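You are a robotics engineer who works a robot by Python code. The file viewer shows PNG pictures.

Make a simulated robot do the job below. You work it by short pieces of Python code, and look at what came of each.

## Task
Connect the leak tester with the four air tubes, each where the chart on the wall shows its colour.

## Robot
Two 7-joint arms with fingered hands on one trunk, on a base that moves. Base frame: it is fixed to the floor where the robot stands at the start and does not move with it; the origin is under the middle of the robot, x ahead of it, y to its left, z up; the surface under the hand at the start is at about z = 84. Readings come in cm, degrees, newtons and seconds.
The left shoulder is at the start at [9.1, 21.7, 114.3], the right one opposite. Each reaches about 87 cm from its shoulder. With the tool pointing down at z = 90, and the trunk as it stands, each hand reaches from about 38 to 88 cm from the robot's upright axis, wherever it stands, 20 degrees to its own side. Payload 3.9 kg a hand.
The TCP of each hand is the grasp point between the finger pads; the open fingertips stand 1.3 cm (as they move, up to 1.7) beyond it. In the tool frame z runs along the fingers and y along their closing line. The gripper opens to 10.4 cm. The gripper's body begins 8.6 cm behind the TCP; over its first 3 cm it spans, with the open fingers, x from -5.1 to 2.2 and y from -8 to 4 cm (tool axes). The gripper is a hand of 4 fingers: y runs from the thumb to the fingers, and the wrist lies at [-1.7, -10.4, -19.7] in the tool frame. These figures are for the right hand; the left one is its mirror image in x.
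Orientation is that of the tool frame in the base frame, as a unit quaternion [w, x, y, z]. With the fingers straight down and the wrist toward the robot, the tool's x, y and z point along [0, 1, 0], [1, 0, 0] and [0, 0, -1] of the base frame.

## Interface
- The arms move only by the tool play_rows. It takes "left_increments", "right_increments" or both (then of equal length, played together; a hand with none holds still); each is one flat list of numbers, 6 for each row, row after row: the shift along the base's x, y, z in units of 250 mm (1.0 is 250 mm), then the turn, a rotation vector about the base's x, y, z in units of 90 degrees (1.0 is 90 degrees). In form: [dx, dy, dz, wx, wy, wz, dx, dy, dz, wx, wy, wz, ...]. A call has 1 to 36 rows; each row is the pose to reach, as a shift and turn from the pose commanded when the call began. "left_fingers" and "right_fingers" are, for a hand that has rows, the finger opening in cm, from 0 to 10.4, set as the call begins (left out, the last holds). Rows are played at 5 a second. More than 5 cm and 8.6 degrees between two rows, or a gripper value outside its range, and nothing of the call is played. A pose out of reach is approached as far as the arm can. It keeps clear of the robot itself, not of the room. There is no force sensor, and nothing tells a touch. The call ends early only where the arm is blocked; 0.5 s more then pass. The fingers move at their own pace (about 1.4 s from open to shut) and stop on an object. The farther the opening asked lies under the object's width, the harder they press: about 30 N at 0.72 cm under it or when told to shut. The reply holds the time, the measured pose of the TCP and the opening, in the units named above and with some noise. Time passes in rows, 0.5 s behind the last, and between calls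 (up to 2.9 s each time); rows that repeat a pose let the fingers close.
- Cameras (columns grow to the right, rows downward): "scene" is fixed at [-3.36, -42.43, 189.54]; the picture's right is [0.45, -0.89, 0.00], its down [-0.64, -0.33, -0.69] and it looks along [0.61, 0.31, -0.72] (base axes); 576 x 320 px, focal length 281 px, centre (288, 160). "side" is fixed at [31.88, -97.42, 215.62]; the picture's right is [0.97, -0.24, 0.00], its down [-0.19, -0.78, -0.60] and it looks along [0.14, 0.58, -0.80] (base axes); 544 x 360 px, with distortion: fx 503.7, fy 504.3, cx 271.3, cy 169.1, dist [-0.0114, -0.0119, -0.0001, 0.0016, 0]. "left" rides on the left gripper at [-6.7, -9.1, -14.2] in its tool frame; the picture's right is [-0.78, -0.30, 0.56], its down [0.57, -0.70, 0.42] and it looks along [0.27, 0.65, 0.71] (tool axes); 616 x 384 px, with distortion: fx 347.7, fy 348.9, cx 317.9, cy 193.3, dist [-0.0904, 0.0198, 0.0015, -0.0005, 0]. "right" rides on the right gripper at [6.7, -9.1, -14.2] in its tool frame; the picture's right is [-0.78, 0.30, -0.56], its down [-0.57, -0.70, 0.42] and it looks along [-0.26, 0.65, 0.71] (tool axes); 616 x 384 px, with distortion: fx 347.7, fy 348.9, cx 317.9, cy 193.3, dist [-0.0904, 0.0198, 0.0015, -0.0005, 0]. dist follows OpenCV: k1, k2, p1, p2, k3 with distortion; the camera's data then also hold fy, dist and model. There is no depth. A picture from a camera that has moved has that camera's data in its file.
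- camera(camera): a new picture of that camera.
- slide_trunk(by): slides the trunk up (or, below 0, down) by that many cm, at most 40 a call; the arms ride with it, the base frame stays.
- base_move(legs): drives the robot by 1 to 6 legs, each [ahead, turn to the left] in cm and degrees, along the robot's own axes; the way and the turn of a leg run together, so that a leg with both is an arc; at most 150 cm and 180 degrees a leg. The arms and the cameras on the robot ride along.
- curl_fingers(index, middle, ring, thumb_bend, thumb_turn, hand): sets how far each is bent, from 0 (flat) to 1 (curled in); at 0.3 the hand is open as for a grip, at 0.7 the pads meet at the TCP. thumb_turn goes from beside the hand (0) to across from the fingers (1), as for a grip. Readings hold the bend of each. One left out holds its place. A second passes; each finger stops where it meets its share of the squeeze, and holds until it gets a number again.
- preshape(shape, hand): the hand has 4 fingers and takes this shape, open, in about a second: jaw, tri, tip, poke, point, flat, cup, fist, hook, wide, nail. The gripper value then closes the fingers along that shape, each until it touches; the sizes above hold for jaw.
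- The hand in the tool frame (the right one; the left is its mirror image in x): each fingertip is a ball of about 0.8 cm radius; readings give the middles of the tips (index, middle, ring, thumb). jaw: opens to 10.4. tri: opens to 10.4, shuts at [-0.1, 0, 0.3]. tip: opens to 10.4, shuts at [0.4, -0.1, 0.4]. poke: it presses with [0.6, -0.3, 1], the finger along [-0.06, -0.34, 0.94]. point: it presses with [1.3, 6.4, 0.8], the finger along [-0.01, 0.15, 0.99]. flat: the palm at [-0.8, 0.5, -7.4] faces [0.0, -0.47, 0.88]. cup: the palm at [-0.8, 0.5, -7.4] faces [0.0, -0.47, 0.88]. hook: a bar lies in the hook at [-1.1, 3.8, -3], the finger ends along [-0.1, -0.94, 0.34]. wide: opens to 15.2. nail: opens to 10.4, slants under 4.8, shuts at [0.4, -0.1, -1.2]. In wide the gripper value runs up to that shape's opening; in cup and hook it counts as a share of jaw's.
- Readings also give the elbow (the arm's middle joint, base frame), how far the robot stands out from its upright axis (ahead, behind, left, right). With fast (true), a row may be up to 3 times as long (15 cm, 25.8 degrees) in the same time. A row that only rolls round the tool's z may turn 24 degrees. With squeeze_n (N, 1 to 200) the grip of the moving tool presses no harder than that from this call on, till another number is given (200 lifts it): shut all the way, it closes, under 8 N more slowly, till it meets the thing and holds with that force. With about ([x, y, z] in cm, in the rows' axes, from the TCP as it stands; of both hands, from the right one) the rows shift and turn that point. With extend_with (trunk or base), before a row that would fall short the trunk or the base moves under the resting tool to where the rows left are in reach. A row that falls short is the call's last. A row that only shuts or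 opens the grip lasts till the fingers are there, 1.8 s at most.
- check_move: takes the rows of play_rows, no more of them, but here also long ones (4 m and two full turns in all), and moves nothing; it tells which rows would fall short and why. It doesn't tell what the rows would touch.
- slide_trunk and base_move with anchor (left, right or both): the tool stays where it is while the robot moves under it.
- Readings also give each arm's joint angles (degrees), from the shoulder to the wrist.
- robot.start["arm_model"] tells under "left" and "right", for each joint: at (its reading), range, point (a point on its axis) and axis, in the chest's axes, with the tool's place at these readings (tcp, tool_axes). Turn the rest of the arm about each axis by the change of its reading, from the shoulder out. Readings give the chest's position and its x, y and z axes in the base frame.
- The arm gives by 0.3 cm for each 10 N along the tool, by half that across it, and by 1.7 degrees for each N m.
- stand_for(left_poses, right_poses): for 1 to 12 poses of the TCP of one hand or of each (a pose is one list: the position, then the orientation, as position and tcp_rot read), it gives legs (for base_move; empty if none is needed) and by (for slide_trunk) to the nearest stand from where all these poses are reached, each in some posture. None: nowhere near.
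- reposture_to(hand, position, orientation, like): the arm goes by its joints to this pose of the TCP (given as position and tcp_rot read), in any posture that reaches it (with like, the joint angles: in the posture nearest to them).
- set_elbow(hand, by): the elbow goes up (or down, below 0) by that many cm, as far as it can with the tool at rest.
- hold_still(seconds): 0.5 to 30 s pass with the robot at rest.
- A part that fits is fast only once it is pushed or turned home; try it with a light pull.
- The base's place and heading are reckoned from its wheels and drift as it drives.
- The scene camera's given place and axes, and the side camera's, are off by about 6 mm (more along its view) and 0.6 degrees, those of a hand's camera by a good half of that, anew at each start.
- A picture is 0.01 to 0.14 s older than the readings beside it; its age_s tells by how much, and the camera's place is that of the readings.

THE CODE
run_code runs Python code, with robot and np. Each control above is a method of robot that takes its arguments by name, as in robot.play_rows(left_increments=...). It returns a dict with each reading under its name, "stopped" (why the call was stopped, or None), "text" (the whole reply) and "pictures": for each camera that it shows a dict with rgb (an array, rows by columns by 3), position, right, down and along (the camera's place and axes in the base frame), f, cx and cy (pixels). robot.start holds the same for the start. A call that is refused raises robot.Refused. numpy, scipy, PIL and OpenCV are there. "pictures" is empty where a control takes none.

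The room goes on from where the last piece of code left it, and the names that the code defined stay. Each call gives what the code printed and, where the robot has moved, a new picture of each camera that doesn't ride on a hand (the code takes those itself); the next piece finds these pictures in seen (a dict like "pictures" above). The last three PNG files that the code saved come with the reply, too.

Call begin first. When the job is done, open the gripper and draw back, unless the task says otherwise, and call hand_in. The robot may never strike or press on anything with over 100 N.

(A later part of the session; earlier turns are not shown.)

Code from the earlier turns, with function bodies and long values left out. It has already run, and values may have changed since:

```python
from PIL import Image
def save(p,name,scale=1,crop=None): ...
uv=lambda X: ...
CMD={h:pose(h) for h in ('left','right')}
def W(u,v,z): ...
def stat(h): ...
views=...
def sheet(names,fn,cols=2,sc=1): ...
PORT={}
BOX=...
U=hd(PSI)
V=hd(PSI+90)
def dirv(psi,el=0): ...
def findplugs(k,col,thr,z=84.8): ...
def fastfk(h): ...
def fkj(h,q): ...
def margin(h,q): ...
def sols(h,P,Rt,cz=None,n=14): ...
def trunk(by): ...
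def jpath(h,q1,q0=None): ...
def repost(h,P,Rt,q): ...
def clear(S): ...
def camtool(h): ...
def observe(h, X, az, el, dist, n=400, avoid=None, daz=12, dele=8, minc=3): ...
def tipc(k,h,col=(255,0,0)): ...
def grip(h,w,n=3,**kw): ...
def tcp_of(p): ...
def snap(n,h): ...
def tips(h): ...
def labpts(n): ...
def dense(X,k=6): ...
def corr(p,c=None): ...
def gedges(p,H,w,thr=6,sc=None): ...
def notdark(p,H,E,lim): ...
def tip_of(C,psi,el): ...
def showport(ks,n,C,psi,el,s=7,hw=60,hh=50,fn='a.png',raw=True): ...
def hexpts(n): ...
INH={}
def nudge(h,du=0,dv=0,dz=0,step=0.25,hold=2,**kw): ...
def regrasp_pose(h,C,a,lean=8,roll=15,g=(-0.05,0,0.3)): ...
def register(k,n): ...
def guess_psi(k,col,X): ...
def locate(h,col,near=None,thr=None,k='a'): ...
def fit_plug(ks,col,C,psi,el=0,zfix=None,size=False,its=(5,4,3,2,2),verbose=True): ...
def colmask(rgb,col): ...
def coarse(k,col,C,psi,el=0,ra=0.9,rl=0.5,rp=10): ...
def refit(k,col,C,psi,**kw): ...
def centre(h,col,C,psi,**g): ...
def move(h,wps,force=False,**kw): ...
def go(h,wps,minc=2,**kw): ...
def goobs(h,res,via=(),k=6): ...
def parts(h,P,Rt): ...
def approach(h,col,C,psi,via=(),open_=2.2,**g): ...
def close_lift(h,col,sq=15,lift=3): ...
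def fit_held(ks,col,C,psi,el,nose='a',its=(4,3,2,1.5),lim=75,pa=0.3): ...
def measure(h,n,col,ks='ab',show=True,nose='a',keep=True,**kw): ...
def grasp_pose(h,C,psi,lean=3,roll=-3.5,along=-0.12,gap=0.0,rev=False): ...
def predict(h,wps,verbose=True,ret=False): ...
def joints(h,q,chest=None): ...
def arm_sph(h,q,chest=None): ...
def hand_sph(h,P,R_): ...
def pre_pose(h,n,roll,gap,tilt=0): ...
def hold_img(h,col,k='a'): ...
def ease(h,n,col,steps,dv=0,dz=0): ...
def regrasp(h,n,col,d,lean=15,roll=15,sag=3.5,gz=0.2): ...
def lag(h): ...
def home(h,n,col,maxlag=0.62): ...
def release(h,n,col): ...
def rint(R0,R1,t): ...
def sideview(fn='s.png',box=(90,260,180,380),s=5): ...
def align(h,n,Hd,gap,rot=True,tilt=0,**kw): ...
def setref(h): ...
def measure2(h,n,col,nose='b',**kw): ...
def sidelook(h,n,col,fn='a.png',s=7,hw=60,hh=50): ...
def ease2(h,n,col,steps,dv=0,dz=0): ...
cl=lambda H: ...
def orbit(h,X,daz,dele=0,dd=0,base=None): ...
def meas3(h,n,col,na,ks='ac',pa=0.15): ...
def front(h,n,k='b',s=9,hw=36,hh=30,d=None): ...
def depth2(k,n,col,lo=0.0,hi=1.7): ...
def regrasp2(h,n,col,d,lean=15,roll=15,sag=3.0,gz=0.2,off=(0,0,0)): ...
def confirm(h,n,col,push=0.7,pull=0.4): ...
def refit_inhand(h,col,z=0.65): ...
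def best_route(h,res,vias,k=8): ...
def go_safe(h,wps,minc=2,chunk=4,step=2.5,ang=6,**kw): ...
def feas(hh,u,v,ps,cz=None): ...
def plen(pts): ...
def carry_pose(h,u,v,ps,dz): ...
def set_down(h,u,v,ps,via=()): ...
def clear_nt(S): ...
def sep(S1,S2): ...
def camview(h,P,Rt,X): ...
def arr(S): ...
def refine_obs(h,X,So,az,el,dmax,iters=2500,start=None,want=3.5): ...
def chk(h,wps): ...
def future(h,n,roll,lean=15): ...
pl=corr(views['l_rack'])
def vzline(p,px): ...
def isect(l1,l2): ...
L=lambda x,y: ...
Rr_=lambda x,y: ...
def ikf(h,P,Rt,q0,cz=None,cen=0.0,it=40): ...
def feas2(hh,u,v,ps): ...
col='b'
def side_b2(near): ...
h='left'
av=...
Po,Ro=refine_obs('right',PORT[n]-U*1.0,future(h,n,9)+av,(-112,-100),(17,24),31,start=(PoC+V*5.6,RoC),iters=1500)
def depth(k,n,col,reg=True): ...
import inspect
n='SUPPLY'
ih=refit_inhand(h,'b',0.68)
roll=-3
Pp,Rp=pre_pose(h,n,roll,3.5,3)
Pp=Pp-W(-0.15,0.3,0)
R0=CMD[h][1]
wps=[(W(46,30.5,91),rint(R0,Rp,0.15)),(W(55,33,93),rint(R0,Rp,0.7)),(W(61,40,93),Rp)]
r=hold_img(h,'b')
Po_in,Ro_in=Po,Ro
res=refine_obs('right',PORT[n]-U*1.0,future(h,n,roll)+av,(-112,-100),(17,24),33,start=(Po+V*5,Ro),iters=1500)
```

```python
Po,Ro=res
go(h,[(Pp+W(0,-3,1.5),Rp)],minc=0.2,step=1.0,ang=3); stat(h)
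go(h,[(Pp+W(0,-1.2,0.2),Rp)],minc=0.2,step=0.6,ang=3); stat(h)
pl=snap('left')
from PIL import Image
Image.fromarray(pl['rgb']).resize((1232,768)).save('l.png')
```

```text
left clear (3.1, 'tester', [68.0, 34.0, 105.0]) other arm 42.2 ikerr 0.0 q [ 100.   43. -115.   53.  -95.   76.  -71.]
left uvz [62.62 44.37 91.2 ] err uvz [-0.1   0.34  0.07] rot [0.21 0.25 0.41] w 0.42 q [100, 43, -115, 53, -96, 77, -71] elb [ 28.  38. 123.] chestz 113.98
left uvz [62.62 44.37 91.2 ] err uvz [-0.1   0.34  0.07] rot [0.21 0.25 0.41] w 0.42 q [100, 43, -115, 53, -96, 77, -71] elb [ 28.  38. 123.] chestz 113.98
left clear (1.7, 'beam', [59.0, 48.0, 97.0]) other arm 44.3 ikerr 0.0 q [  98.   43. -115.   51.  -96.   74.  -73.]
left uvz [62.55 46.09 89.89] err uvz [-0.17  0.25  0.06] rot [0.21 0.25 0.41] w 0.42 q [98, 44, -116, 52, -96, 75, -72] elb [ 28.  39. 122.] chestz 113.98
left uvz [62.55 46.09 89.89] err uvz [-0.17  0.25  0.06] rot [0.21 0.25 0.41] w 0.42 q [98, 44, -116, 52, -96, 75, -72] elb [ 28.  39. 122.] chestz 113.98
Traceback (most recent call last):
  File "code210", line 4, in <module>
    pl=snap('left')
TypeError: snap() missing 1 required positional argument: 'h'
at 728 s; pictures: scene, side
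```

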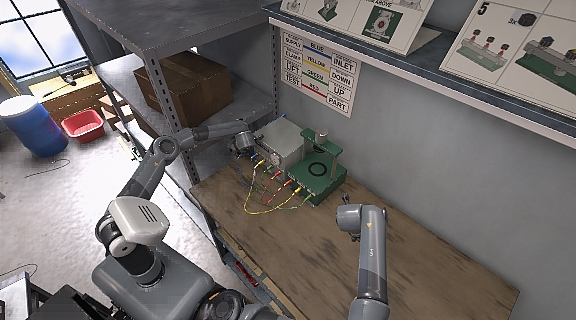

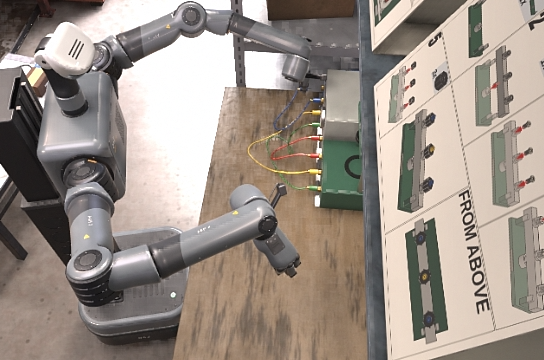

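```python
go(h,[(Pp,Rp)],minc=0.2,step=0.4,ang=3); stat(h)
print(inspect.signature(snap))
R0=CMD['right'][1]
wps=[(W(57,-10,102),rint(R0,Ro,0.25)),(W(55,8,102),rint(R0,Ro,0.6)),(W(53,22,100),rint(R0,Ro,0.85)),(Po+W(0,-6,4),rint(R0,Ro,0.95)),(Po,Ro)]
print(predict('right',wps))
```

```text
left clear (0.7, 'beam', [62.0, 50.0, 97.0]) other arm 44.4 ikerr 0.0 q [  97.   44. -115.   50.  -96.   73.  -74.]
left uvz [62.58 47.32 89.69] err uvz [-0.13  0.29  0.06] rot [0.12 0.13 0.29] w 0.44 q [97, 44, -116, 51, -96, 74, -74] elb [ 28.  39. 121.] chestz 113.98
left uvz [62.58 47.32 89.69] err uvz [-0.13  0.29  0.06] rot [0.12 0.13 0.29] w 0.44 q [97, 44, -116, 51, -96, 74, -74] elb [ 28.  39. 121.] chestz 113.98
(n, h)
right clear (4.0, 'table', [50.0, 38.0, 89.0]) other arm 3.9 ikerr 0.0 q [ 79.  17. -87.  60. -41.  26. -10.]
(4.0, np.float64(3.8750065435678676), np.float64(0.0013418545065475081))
at 729 s; pictures: scene, side
```

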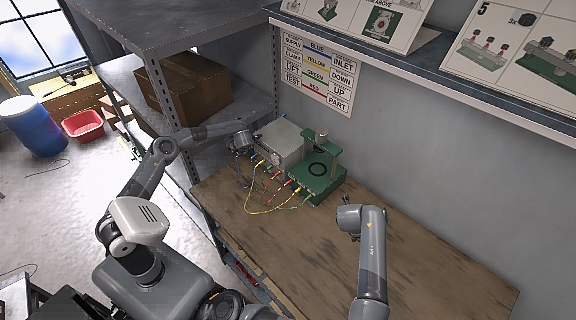

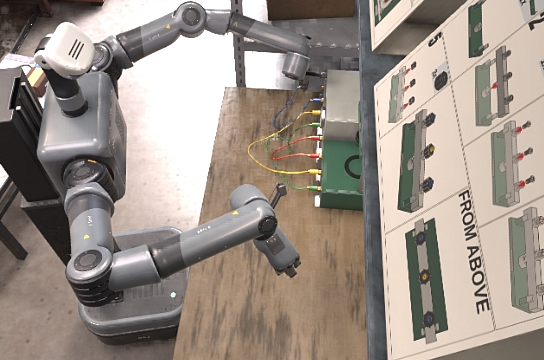

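```python
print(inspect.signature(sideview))
sideview(box=(40,230,180,380))
snap('a','left')
import types
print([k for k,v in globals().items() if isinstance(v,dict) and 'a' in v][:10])
```

```text
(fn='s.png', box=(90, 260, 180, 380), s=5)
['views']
at 729 s; pictures: s.png
```

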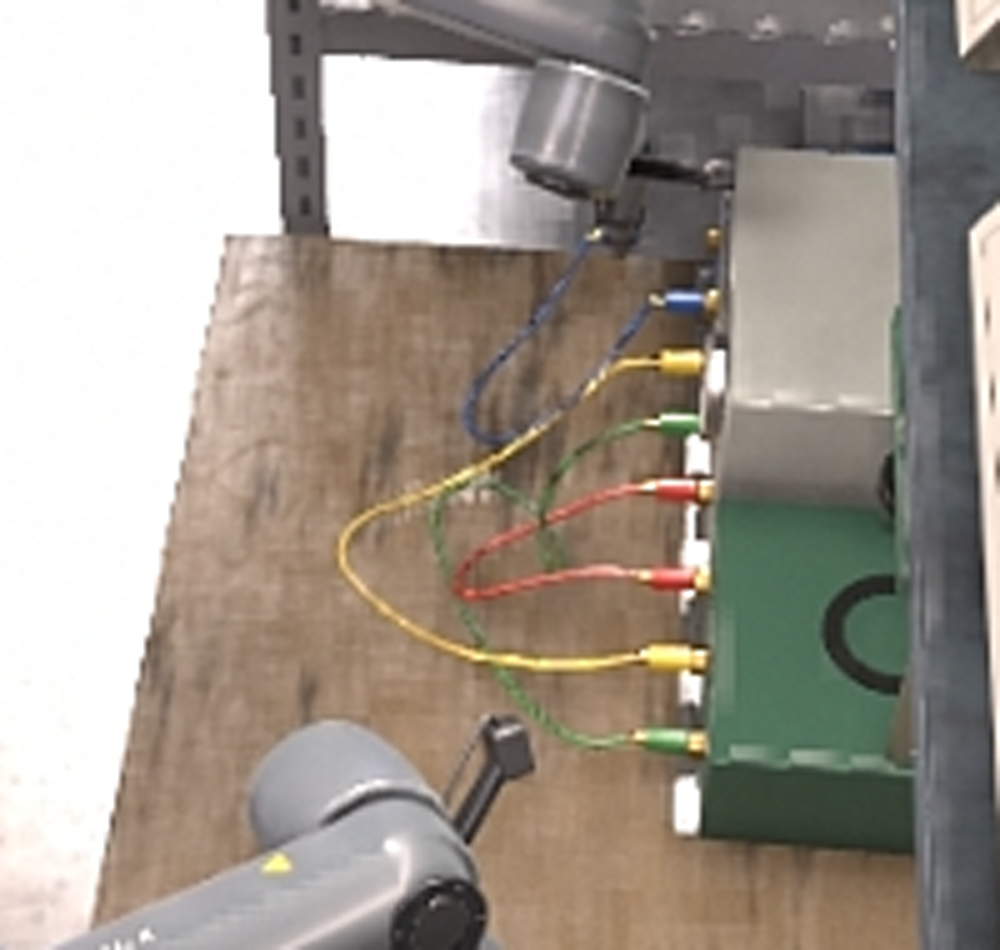

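```python
print(len(av), av[:3], future(h,n,roll)[:2])
pa=views['a']
Image.fromarray(pa['rgb']).resize((1232,768)).save('l.png')
print(pa.keys())
```

```text
10 [(array([63.26,  6.14, 88.  ]), 3), (array([58.51,  1.41, 86.  ]), 4), (array([52.17, -1.73, 86.  ]), 3)] [(array([74.25, 24.93, 90.13]), 1.6), (array([74.35, 28.98, 92.74]), 1.5)]
dict_keys(['position', 'right', 'down', 'along', 'f', 'cx', 'cy', 'fy', 'dist', 'model', 'age_s', 'rgb', 'h', 'tcp', 'tips'])
at 729 s; pictures: l.png
```

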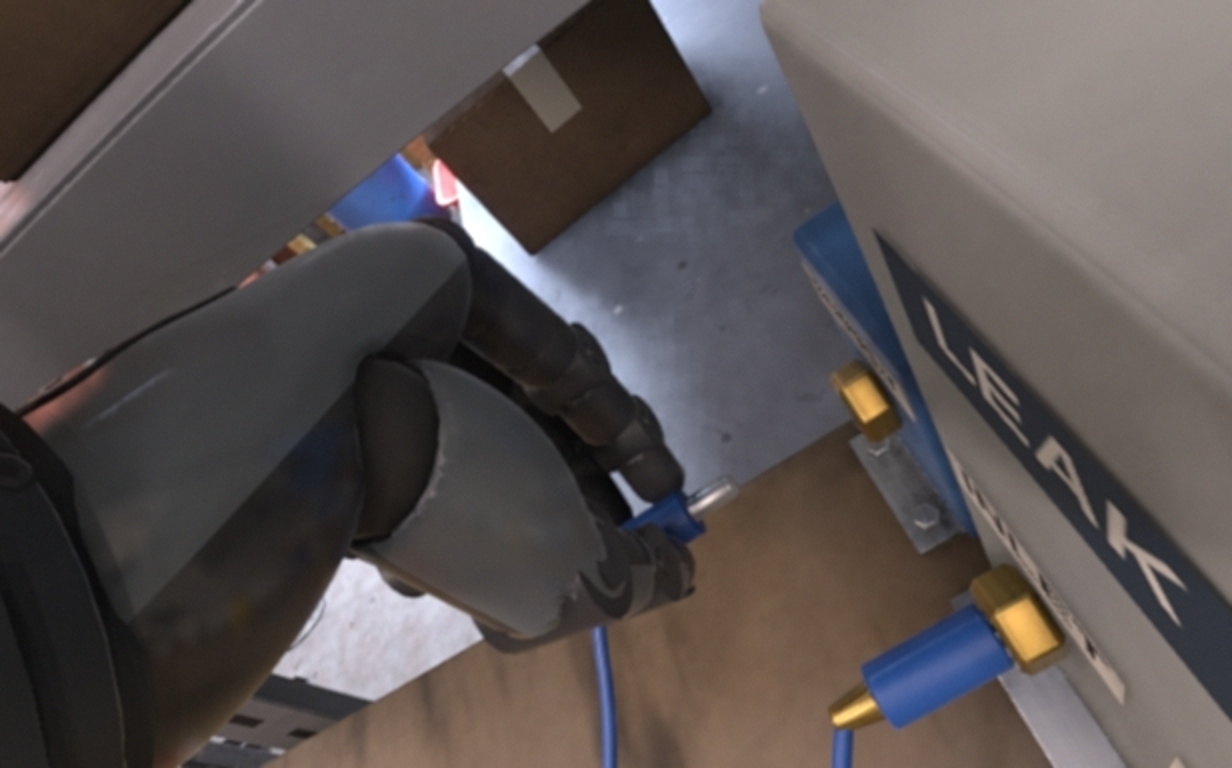

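```python
ps=robot.camera(camera='side')['pictures']['side']
def bp(p,px,py,z):
    import cv2
    K=np.array([[p['f'],0,p['cx']],[0,p.get('fy',p['f']),p['cy']],[0,0,1.]])
    x,y=cv2.undistortPoints(np.array([[[px,py]]],float),K,np.array(p.get('dist',[0,0,0,0,0]),float))[0,0]
    d=np.array(p['right'])*x+np.array(p['down'])*y+np.array(p['along'])
    o=np.array(p['position']); return o+d*(z-o[2])/d[2]
pts=[(597,235,89.6),(560,295,87.5),(520,345,86),(480,385,85),(468,415,84.5),(490,440,84.5),(530,430,84.5),(580,395,85.5),(620,345,87),(650,305,89.1)]
T=[bp(ps,180+a/5,40+b/5,z) for a,b,z in pts]
for t in T: print(np.round(uv(t),1))
```

```text
[60.2 47.7 89.6]
[57.9 43.7 87.5]
[55.3 40.  86. ]
[52.8 37.  85. ]
[52.1 34.5 84.5]
[53.8 32.4 84.5]
[56.5 33.5 84.5]
[59.8 36.2 85.5]
[62.3 39.7 87. ]
[64.2 41.7 89.1]
at 729 s; pictures: none, as the robot has not moved
```

```python
avb=[(t+np.array([0,0,0.5]),0.8) for t in T[:5]]+[(t,0.5) for t in T[5:]]
best=[]
for st,dm in [((Po,Ro),33),((Po_in+V*2,Ro_in),35),((Po+W(-1,-2,2),Ro),34)]:
    res=refine_obs('right',PORT[n]-U*1.0,future(h,n,roll)+av+avb,(-113,-100),(15,24),dm,start=st,iters=1500)
    best.append(res)
```

```text
cost 2.15 [53. 41. 93.] (4.2, np.float64(3.5), array([ 71., 313.]), -113, 17, 27, array([ 80.,  17., -87.,  60., -42.,  26.,  -5.]))
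cost 2.23 [53. 40. 94.] (4.8, np.float64(3.5), array([ 70., 246.]), -112, 19, 28, array([ 78.,  21., -87.,  66., -44.,  20., -14.]))
cost 2.16 [53. 41. 93.] (4.3, np.float64(3.5), array([ 71., 308.]), -112, 16, 27, array([ 79.,  17., -86.,  60., -41.,  25.,  -7.]))
at 729 s; pictures: none, as the robot has not moved
```

```python
Po,Ro=best[1]
R0=CMD['right'][1]
wps=[(W(57,-10,102),rint(R0,Ro,0.25)),(W(55,8,102),rint(R0,Ro,0.6)),(W(53,22,100),rint(R0,Ro,0.85)),(Po+W(0,-6,4),rint(R0,Ro,0.95)),(Po,Ro)]
go('right',wps); stat('right'); stat('left')
Hd=measure(h,n,col,nose='ab',its=(5,4,3,2,1.5),pa=0.1,lim=40)
print(Hd)
```

```text
right clear (4.8, 'table', [50.0, 38.0, 90.0]) other arm 3.8 ikerr 0.0 q [ 79.  21. -87.  66. -43.  20. -15.]
right uvz [52.49 40.26 93.85] err uvz [-0.08  0.38 -0.15] rot [-0.28  0.09 -0.09] w 2.12 q [80, 20, -89, 66, -41, 19, -16] elb [ 42. -12. 110.] chestz 114.12
right uvz [52.49 40.26 93.85] err uvz [-0.08  0.38 -0.15] rot [-0.28  0.09 -0.09] w 2.12 q [80, 20, -89, 66, -41, 19, -16] elb [ 42. -12. 110.] chestz 114.12
left uvz [62.58 47.36 89.69] err uvz [-0.13  0.33  0.06] rot [0.12 0.13 0.29] w 0.44 q [97, 44, -116, 51, -96, 74, -74] elb [ 28.  39. 121.] chestz 114.12
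reg a SUPPLY graz 5 px [ 1.01 -1.62] off uvz [-0.09 -0.03 -0.03] n [62] med 0.43
reg b SUPPLY graz 25 px [0.15 0.  ] off uvz [ 0.01 -0.   -0.  ] n [52, 82] med 0.23
held uvz [62.39 47.18 88.86] yaw 10.0 el -9.0 n [(21, 15), (20, 0)] med 0.19
TIP-PORT [-3.61  0.44 -0.63] in tool [ 0.13 -0.18  0.8 ] [-0.96  0.16  0.25] tcp(cam)-cmd [-0.18  0.31  0.08]
(array([74.18, 24.81, 88.86]), np.float64(-8.610222825759461), np.float64(-8.956148935584297))
at 734 s; pictures: scene, side, a.png
```

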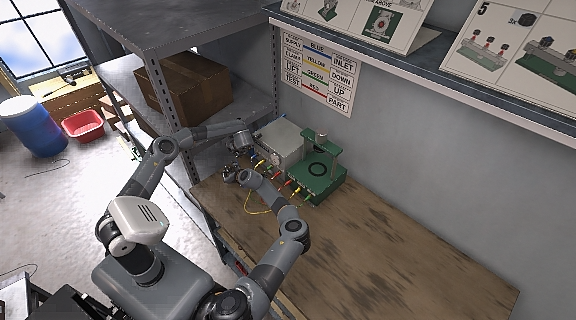

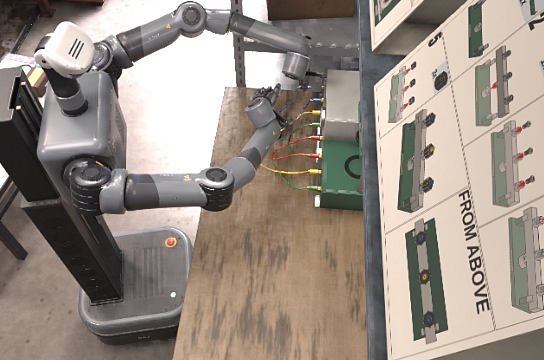

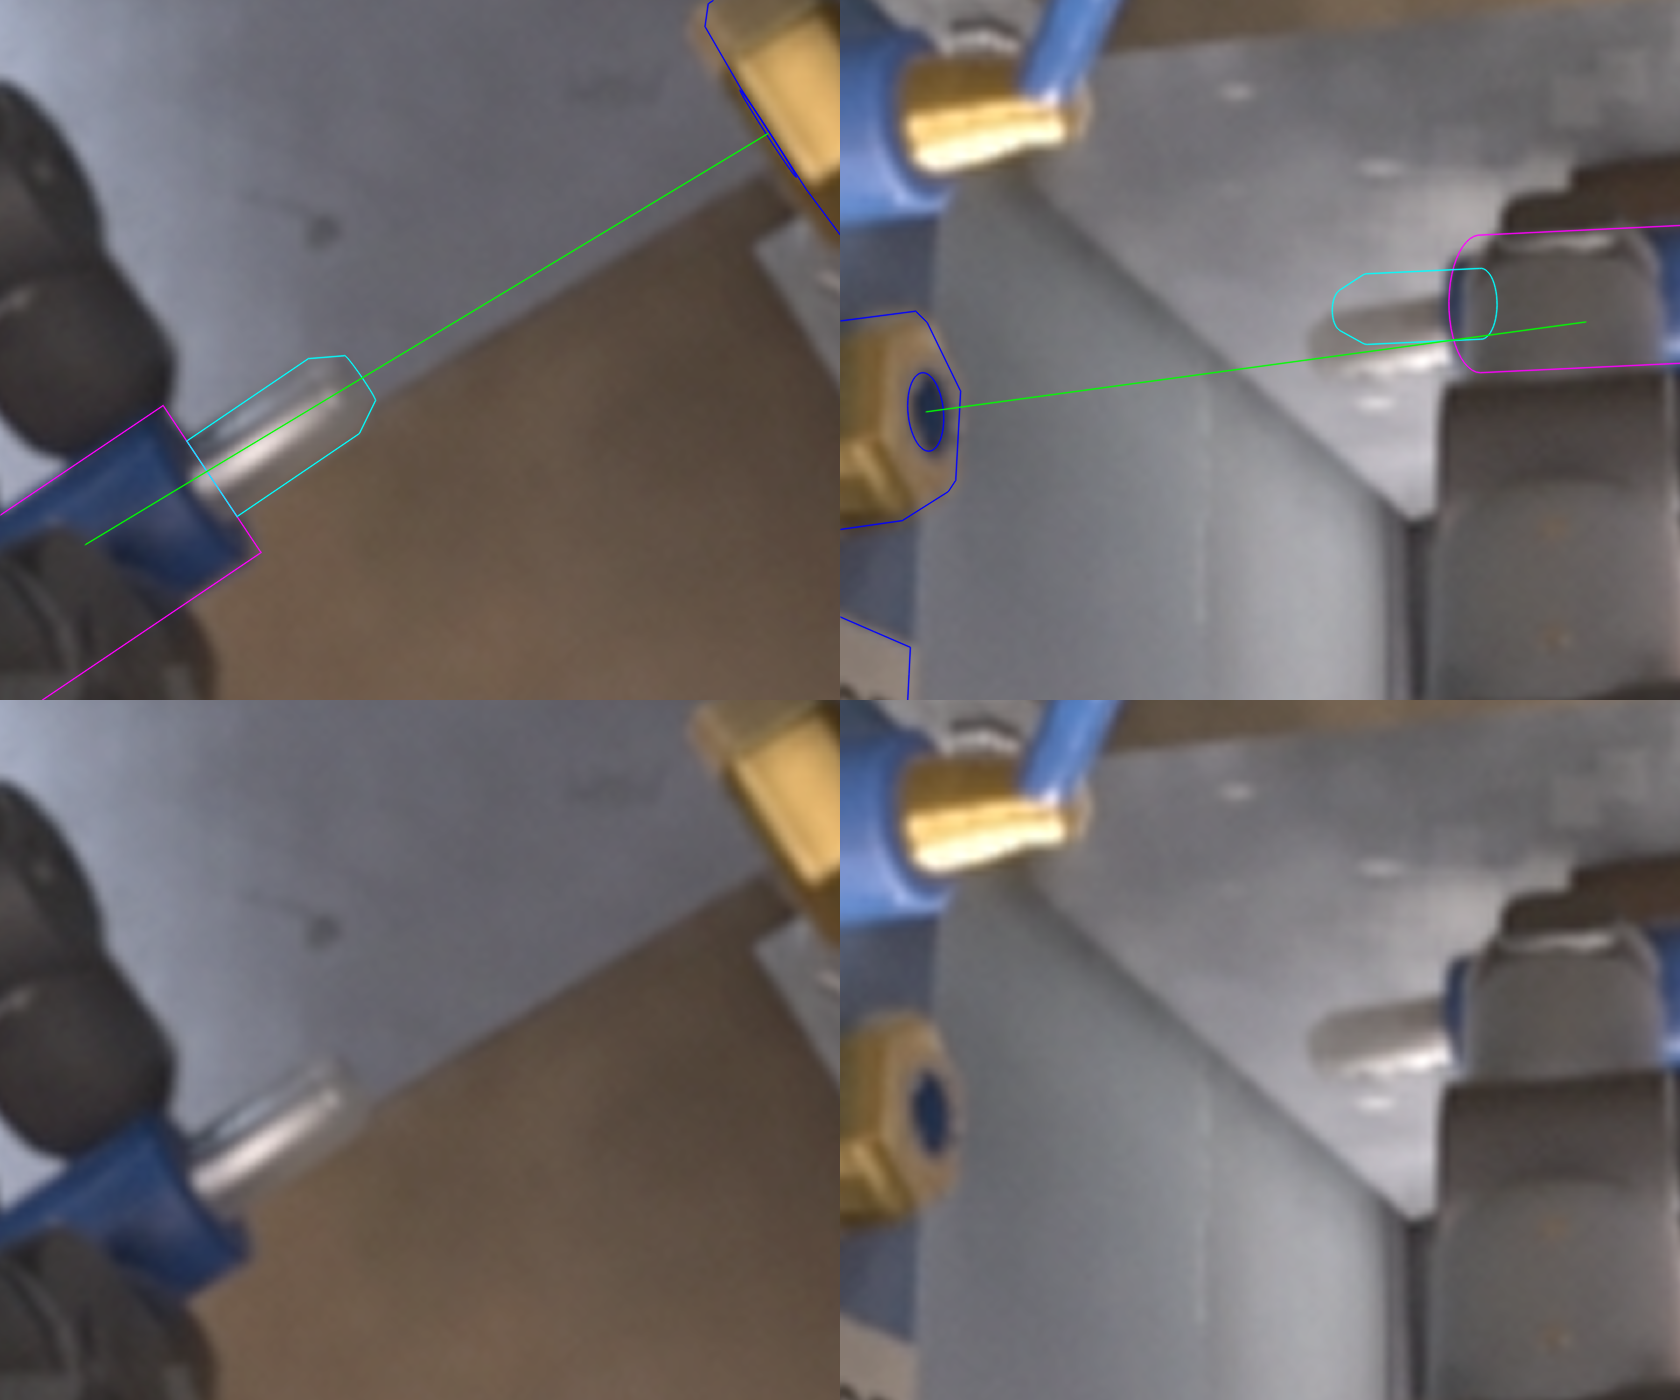

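```python
INH[h]=ih
Hd=measure(h,n,col,nose='ab',its=(3,2,1.5),pa=0.1,lim=25,keep=False)
print(Hd)
```

```text
reg a SUPPLY graz 5 px [ 0.97 -1.61] off uvz [-0.08 -0.03 -0.03] n [62] med 0.42
reg b SUPPLY graz 25 px [0.14 0.01] off uvz [ 0.01 -0.   -0.  ] n [53, 82] med 0.23
held uvz [62.41 47.06 89.03] yaw 4.4 el 0.0 n [(32, 14), (25, 1)] med 0.26
TIP-PORT [-3.53  0.07 -0.05] in tool [ 0.1  -0.29  0.63] [-0.99  0.07  0.09] tcp(cam)-cmd [-0.18  0.31  0.08]
(array([74.16, 24.69, 89.03]), np.float64(-14.208974085915548), np.float64(0.01829595467816206))
at 734 s; pictures: a.png
```

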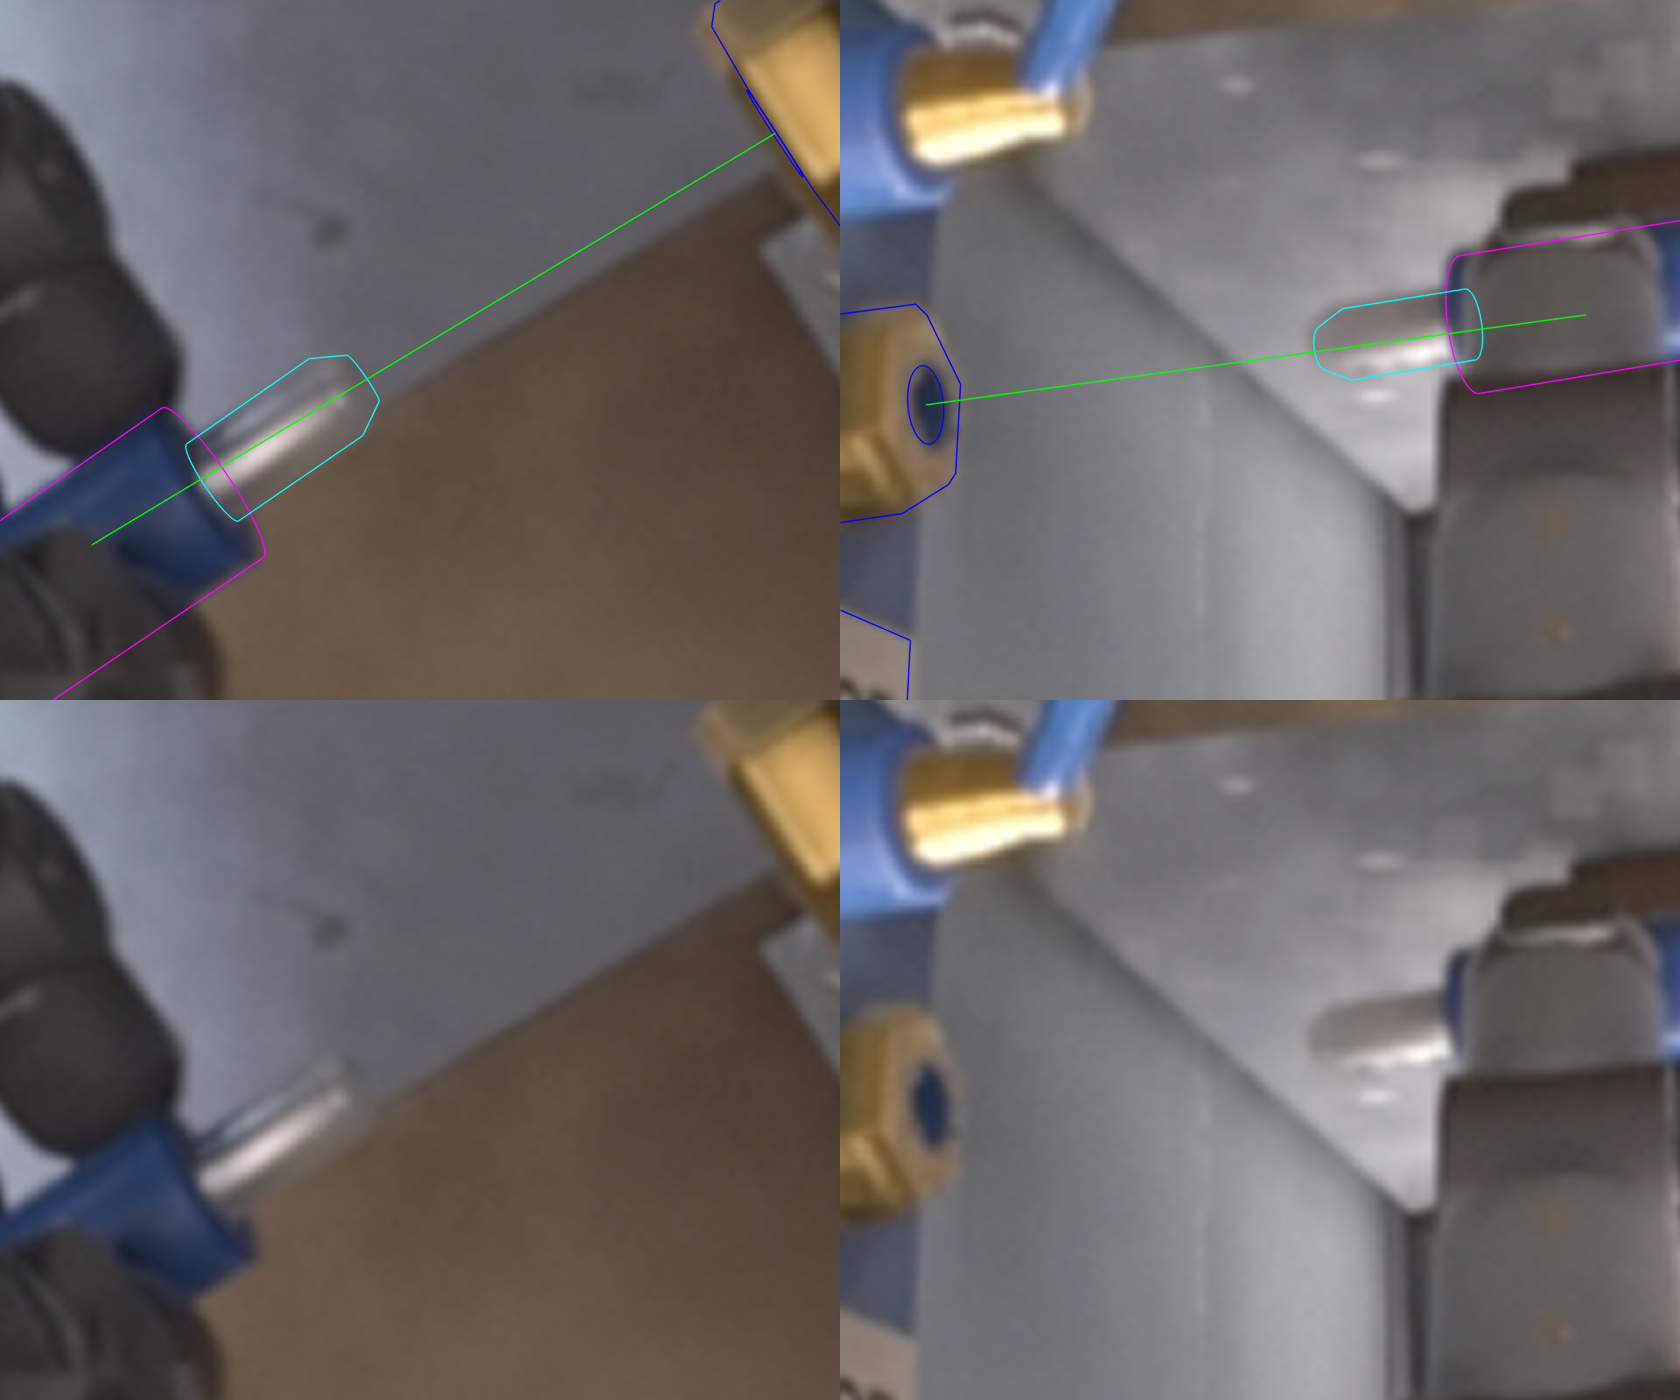

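```python
Hd=(Hd[0],Hd[1]-0.8,Hd[2]+0.5)
Pt,Rt_=views['a']['tcp'];Pt=Pt+views['a']['off']
INH[h]=(Rt_.T@(Hd[0]-Pt),Rt_.T@dirv(*Hd[1:]))
Hd0=measure.Hd
align(h,n,(Hd0[0],Hd0[1]-0.5,Hd0[2]),2.4,tilt=2.5); stat(h)
Hd=measure(h,n,col,nose='ab',its=(3,2,1.5),pa=0.1,lim=25,keep=False)
```

```text
left uvz [63.66 47.48 89.52] err uvz [-0.17  0.32 -0.05] rot [0.07 0.25 0.12] w 0.44 q [97, 45, -115, 52, -98, 69, -74] elb [ 28.  39. 121.] chestz 114.12
left uvz [63.66 47.48 89.52] err uvz [-0.17  0.32 -0.05] rot [0.07 0.25 0.12] w 0.44 q [97, 45, -115, 52, -98, 69, -74] elb [ 28.  39. 121.] chestz 114.12
reg a SUPPLY graz 6 px [1.49 1.21] off uvz [-0.03  0.08  0.05] n [51] med 0.29
reg b SUPPLY graz 25 px [-0.15  0.13] off uvz [-0.01  0.   -0.01] n [54, 78] med 0.18
held uvz [63.58 47.08 88.97] yaw 2.8 el -0.9 n [(36, 19), (22, 4)] med 0.25
TIP-PORT [-2.36  0.02 -0.15] in tool [ 0.08 -0.34  0.56] [-0.98  0.11  0.15] tcp(cam)-cmd [-0.2   0.15 -0.06]
at 735 s; pictures: scene, side, a.png
```

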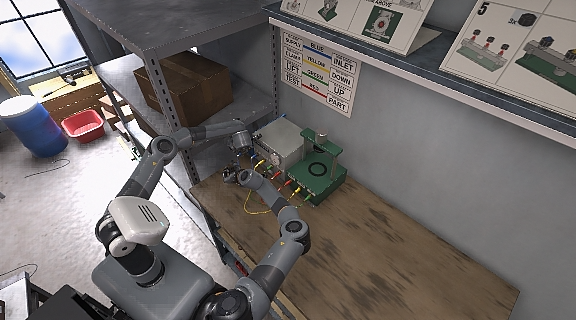

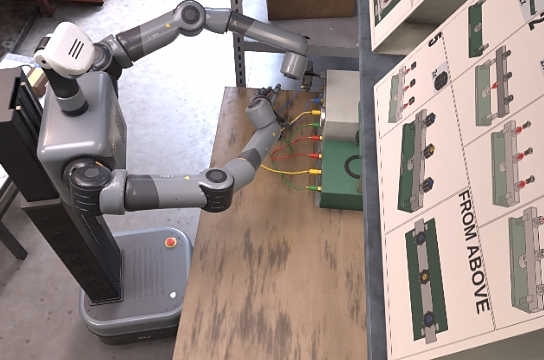

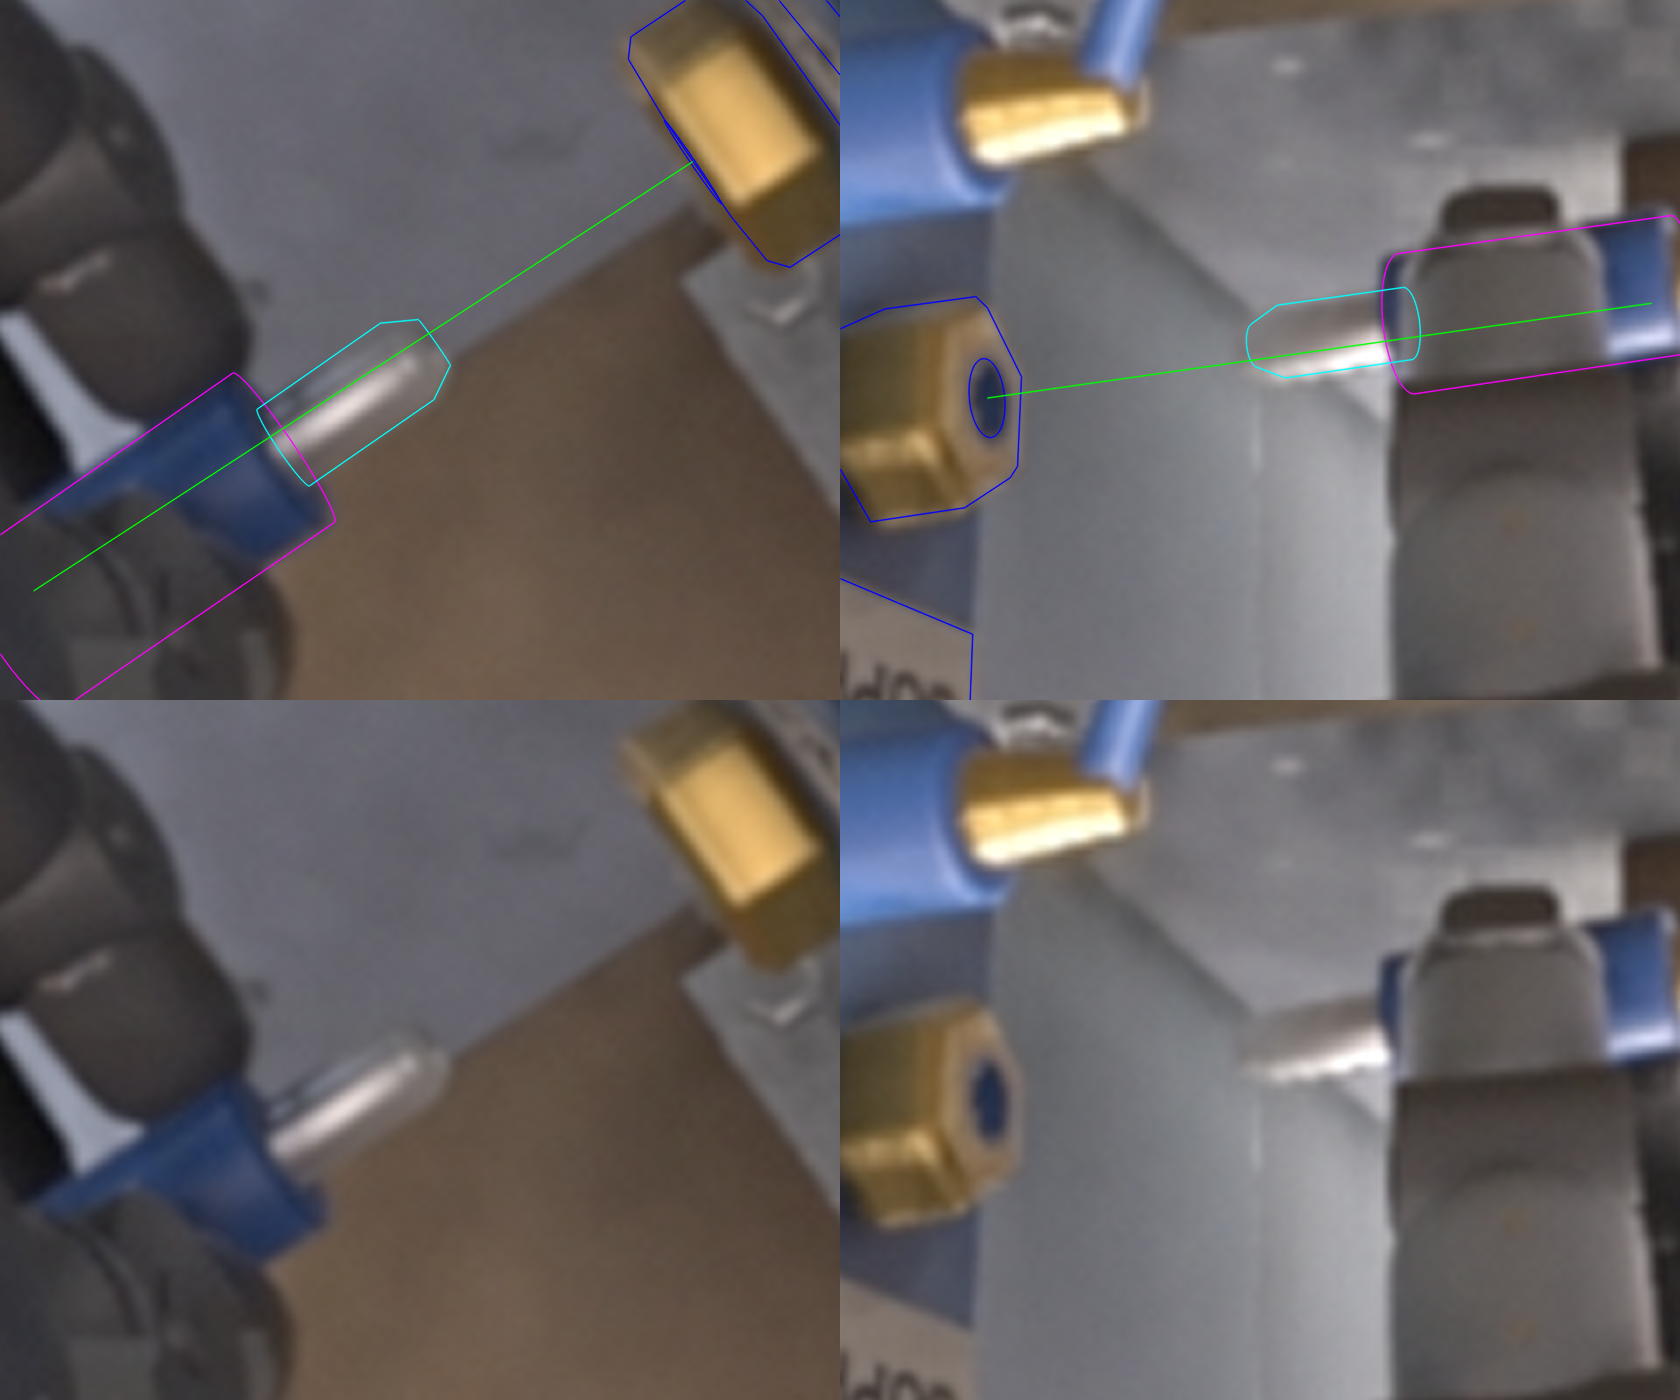

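```python
nudge(h,1.8,0.0,0.14)
Hd=measure(h,n,col,nose='ab',its=(3,2,1.5),pa=0.1,lim=25,keep=False)
save(front(h,n,d=-0.55),'f.png')
```

```text
left uvz [65.48 47.44 89.78] err uvz [-0.15  0.28  0.07] rot [0.06 0.36 0.12] w 0.44 q [95, 41, -114, 44, -96, 69, -78] elb [ 28.  38. 120.] chestz 114.12
reg a SUPPLY graz 0 px [-4.14  3.2 ] off uvz [ 0.28  0.03 -0.  ] n [53] med 0.33
reg b SUPPLY graz 25 px [-0.23  0.  ] off uvz [-0.01  0.01  0.  ] n [59, 81] med 0.19
held uvz [65.69 47.2  88.99] yaw 4.4 el -6.7 n [(34, 30), (18, 5)] med 0.29
TIP-PORT [-0.28  0.21 -0.4 ] in tool [ 0.16 -0.18  0.76] [-0.96  0.14  0.25] tcp(cam)-cmd [-0.15  0.14  0.07]
reg b SUPPLY graz 25 px [-0.18 -0.  ] off uvz [-0.01  0.    0.  ] n [56, 81] med 0.16
at 737 s; pictures: scene, side, a.png, f.png
```

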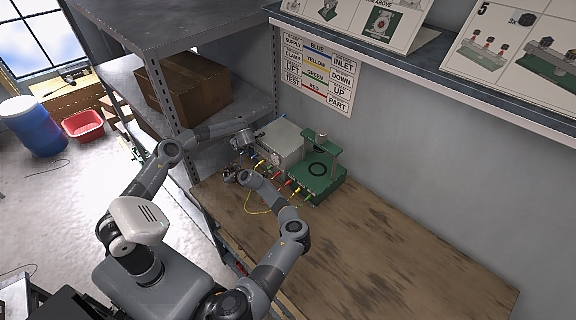

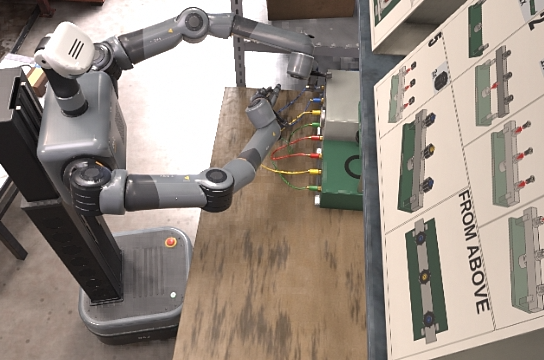

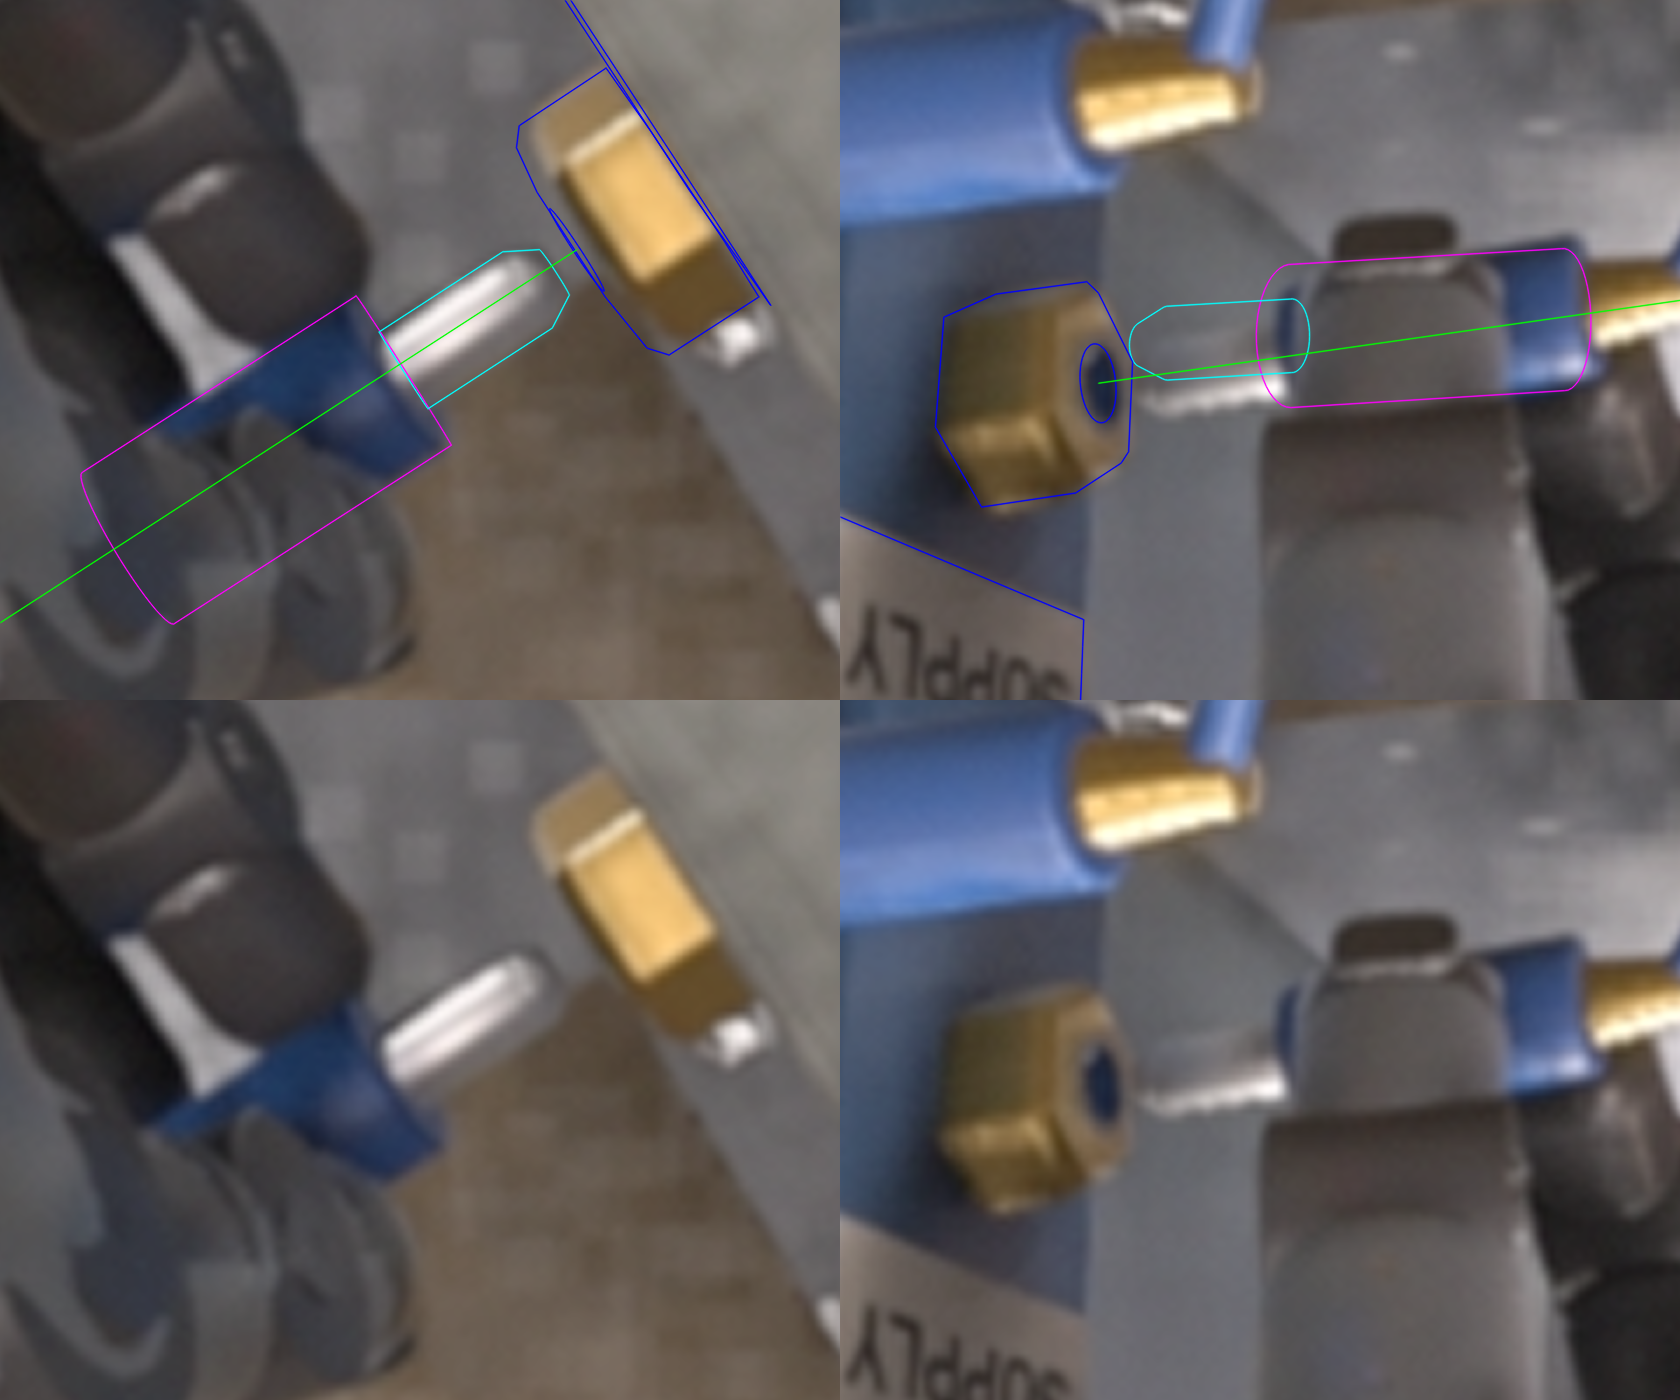

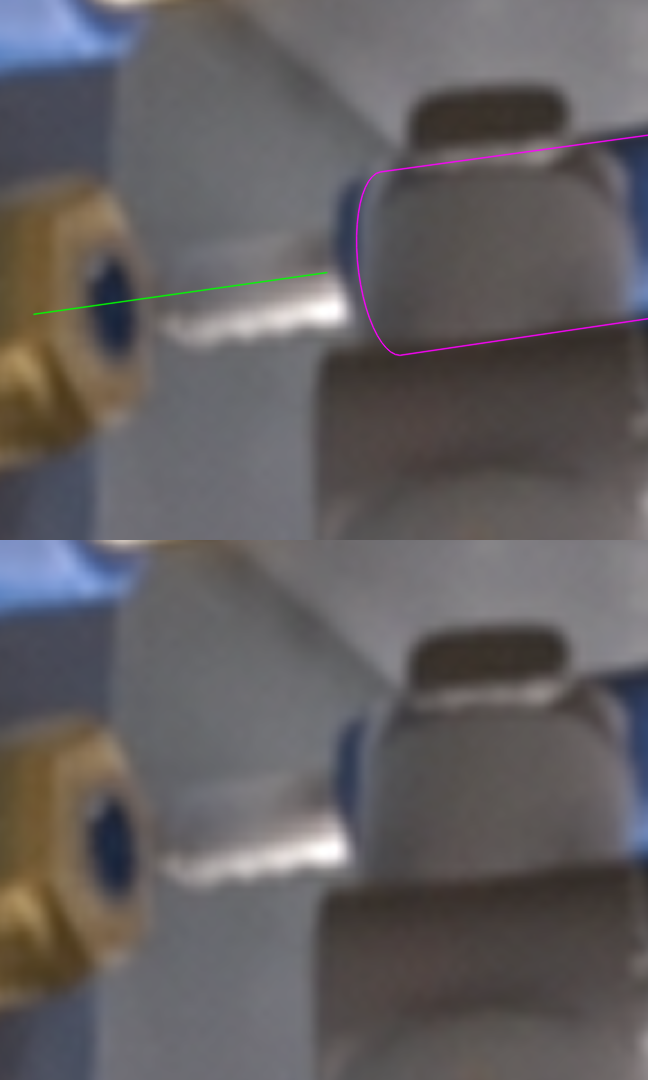

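```python
ims=[]
l0=lag(h)
for s,d in [(0.5,0.05),(0.3,0.35)]:
    nudge(h,s); print('lag',l0-lag(h))
    ims.append(front(h,n,d=d))
save(np.hstack(ims),'f.png'); save(hold_img(h,col),'h.png')
```

```text
left uvz [66.01 47.4  89.73] err uvz [-0.12  0.23  0.02] rot [0.07 0.25 0.12] w 0.44 q [95, 40, -114, 42, -96, 69, -79] elb [ 29.  38. 120.] chestz 114.12
lag 0.005639649234813443
reg b SUPPLY graz 25 px [-0.25  0.01] off uvz [-0.01  0.01 -0.  ] n [61, 80] med 0.19
left uvz [66.33 47.45 89.76] err uvz [-0.1   0.28  0.05] rot [0.07 0.25 0.12] w 0.0 q [94, 39, -114, 40, -96, 69, -80] elb [ 29.  37. 119.] chestz 114.12
lag -0.043408115672407876
reg b SUPPLY graz 25 px [-0.41  0.06] off uvz [-0.02  0.01 -0.  ] n [62, 82] med 0.19
at 740 s; pictures: scene, side, f.png, h.png
```

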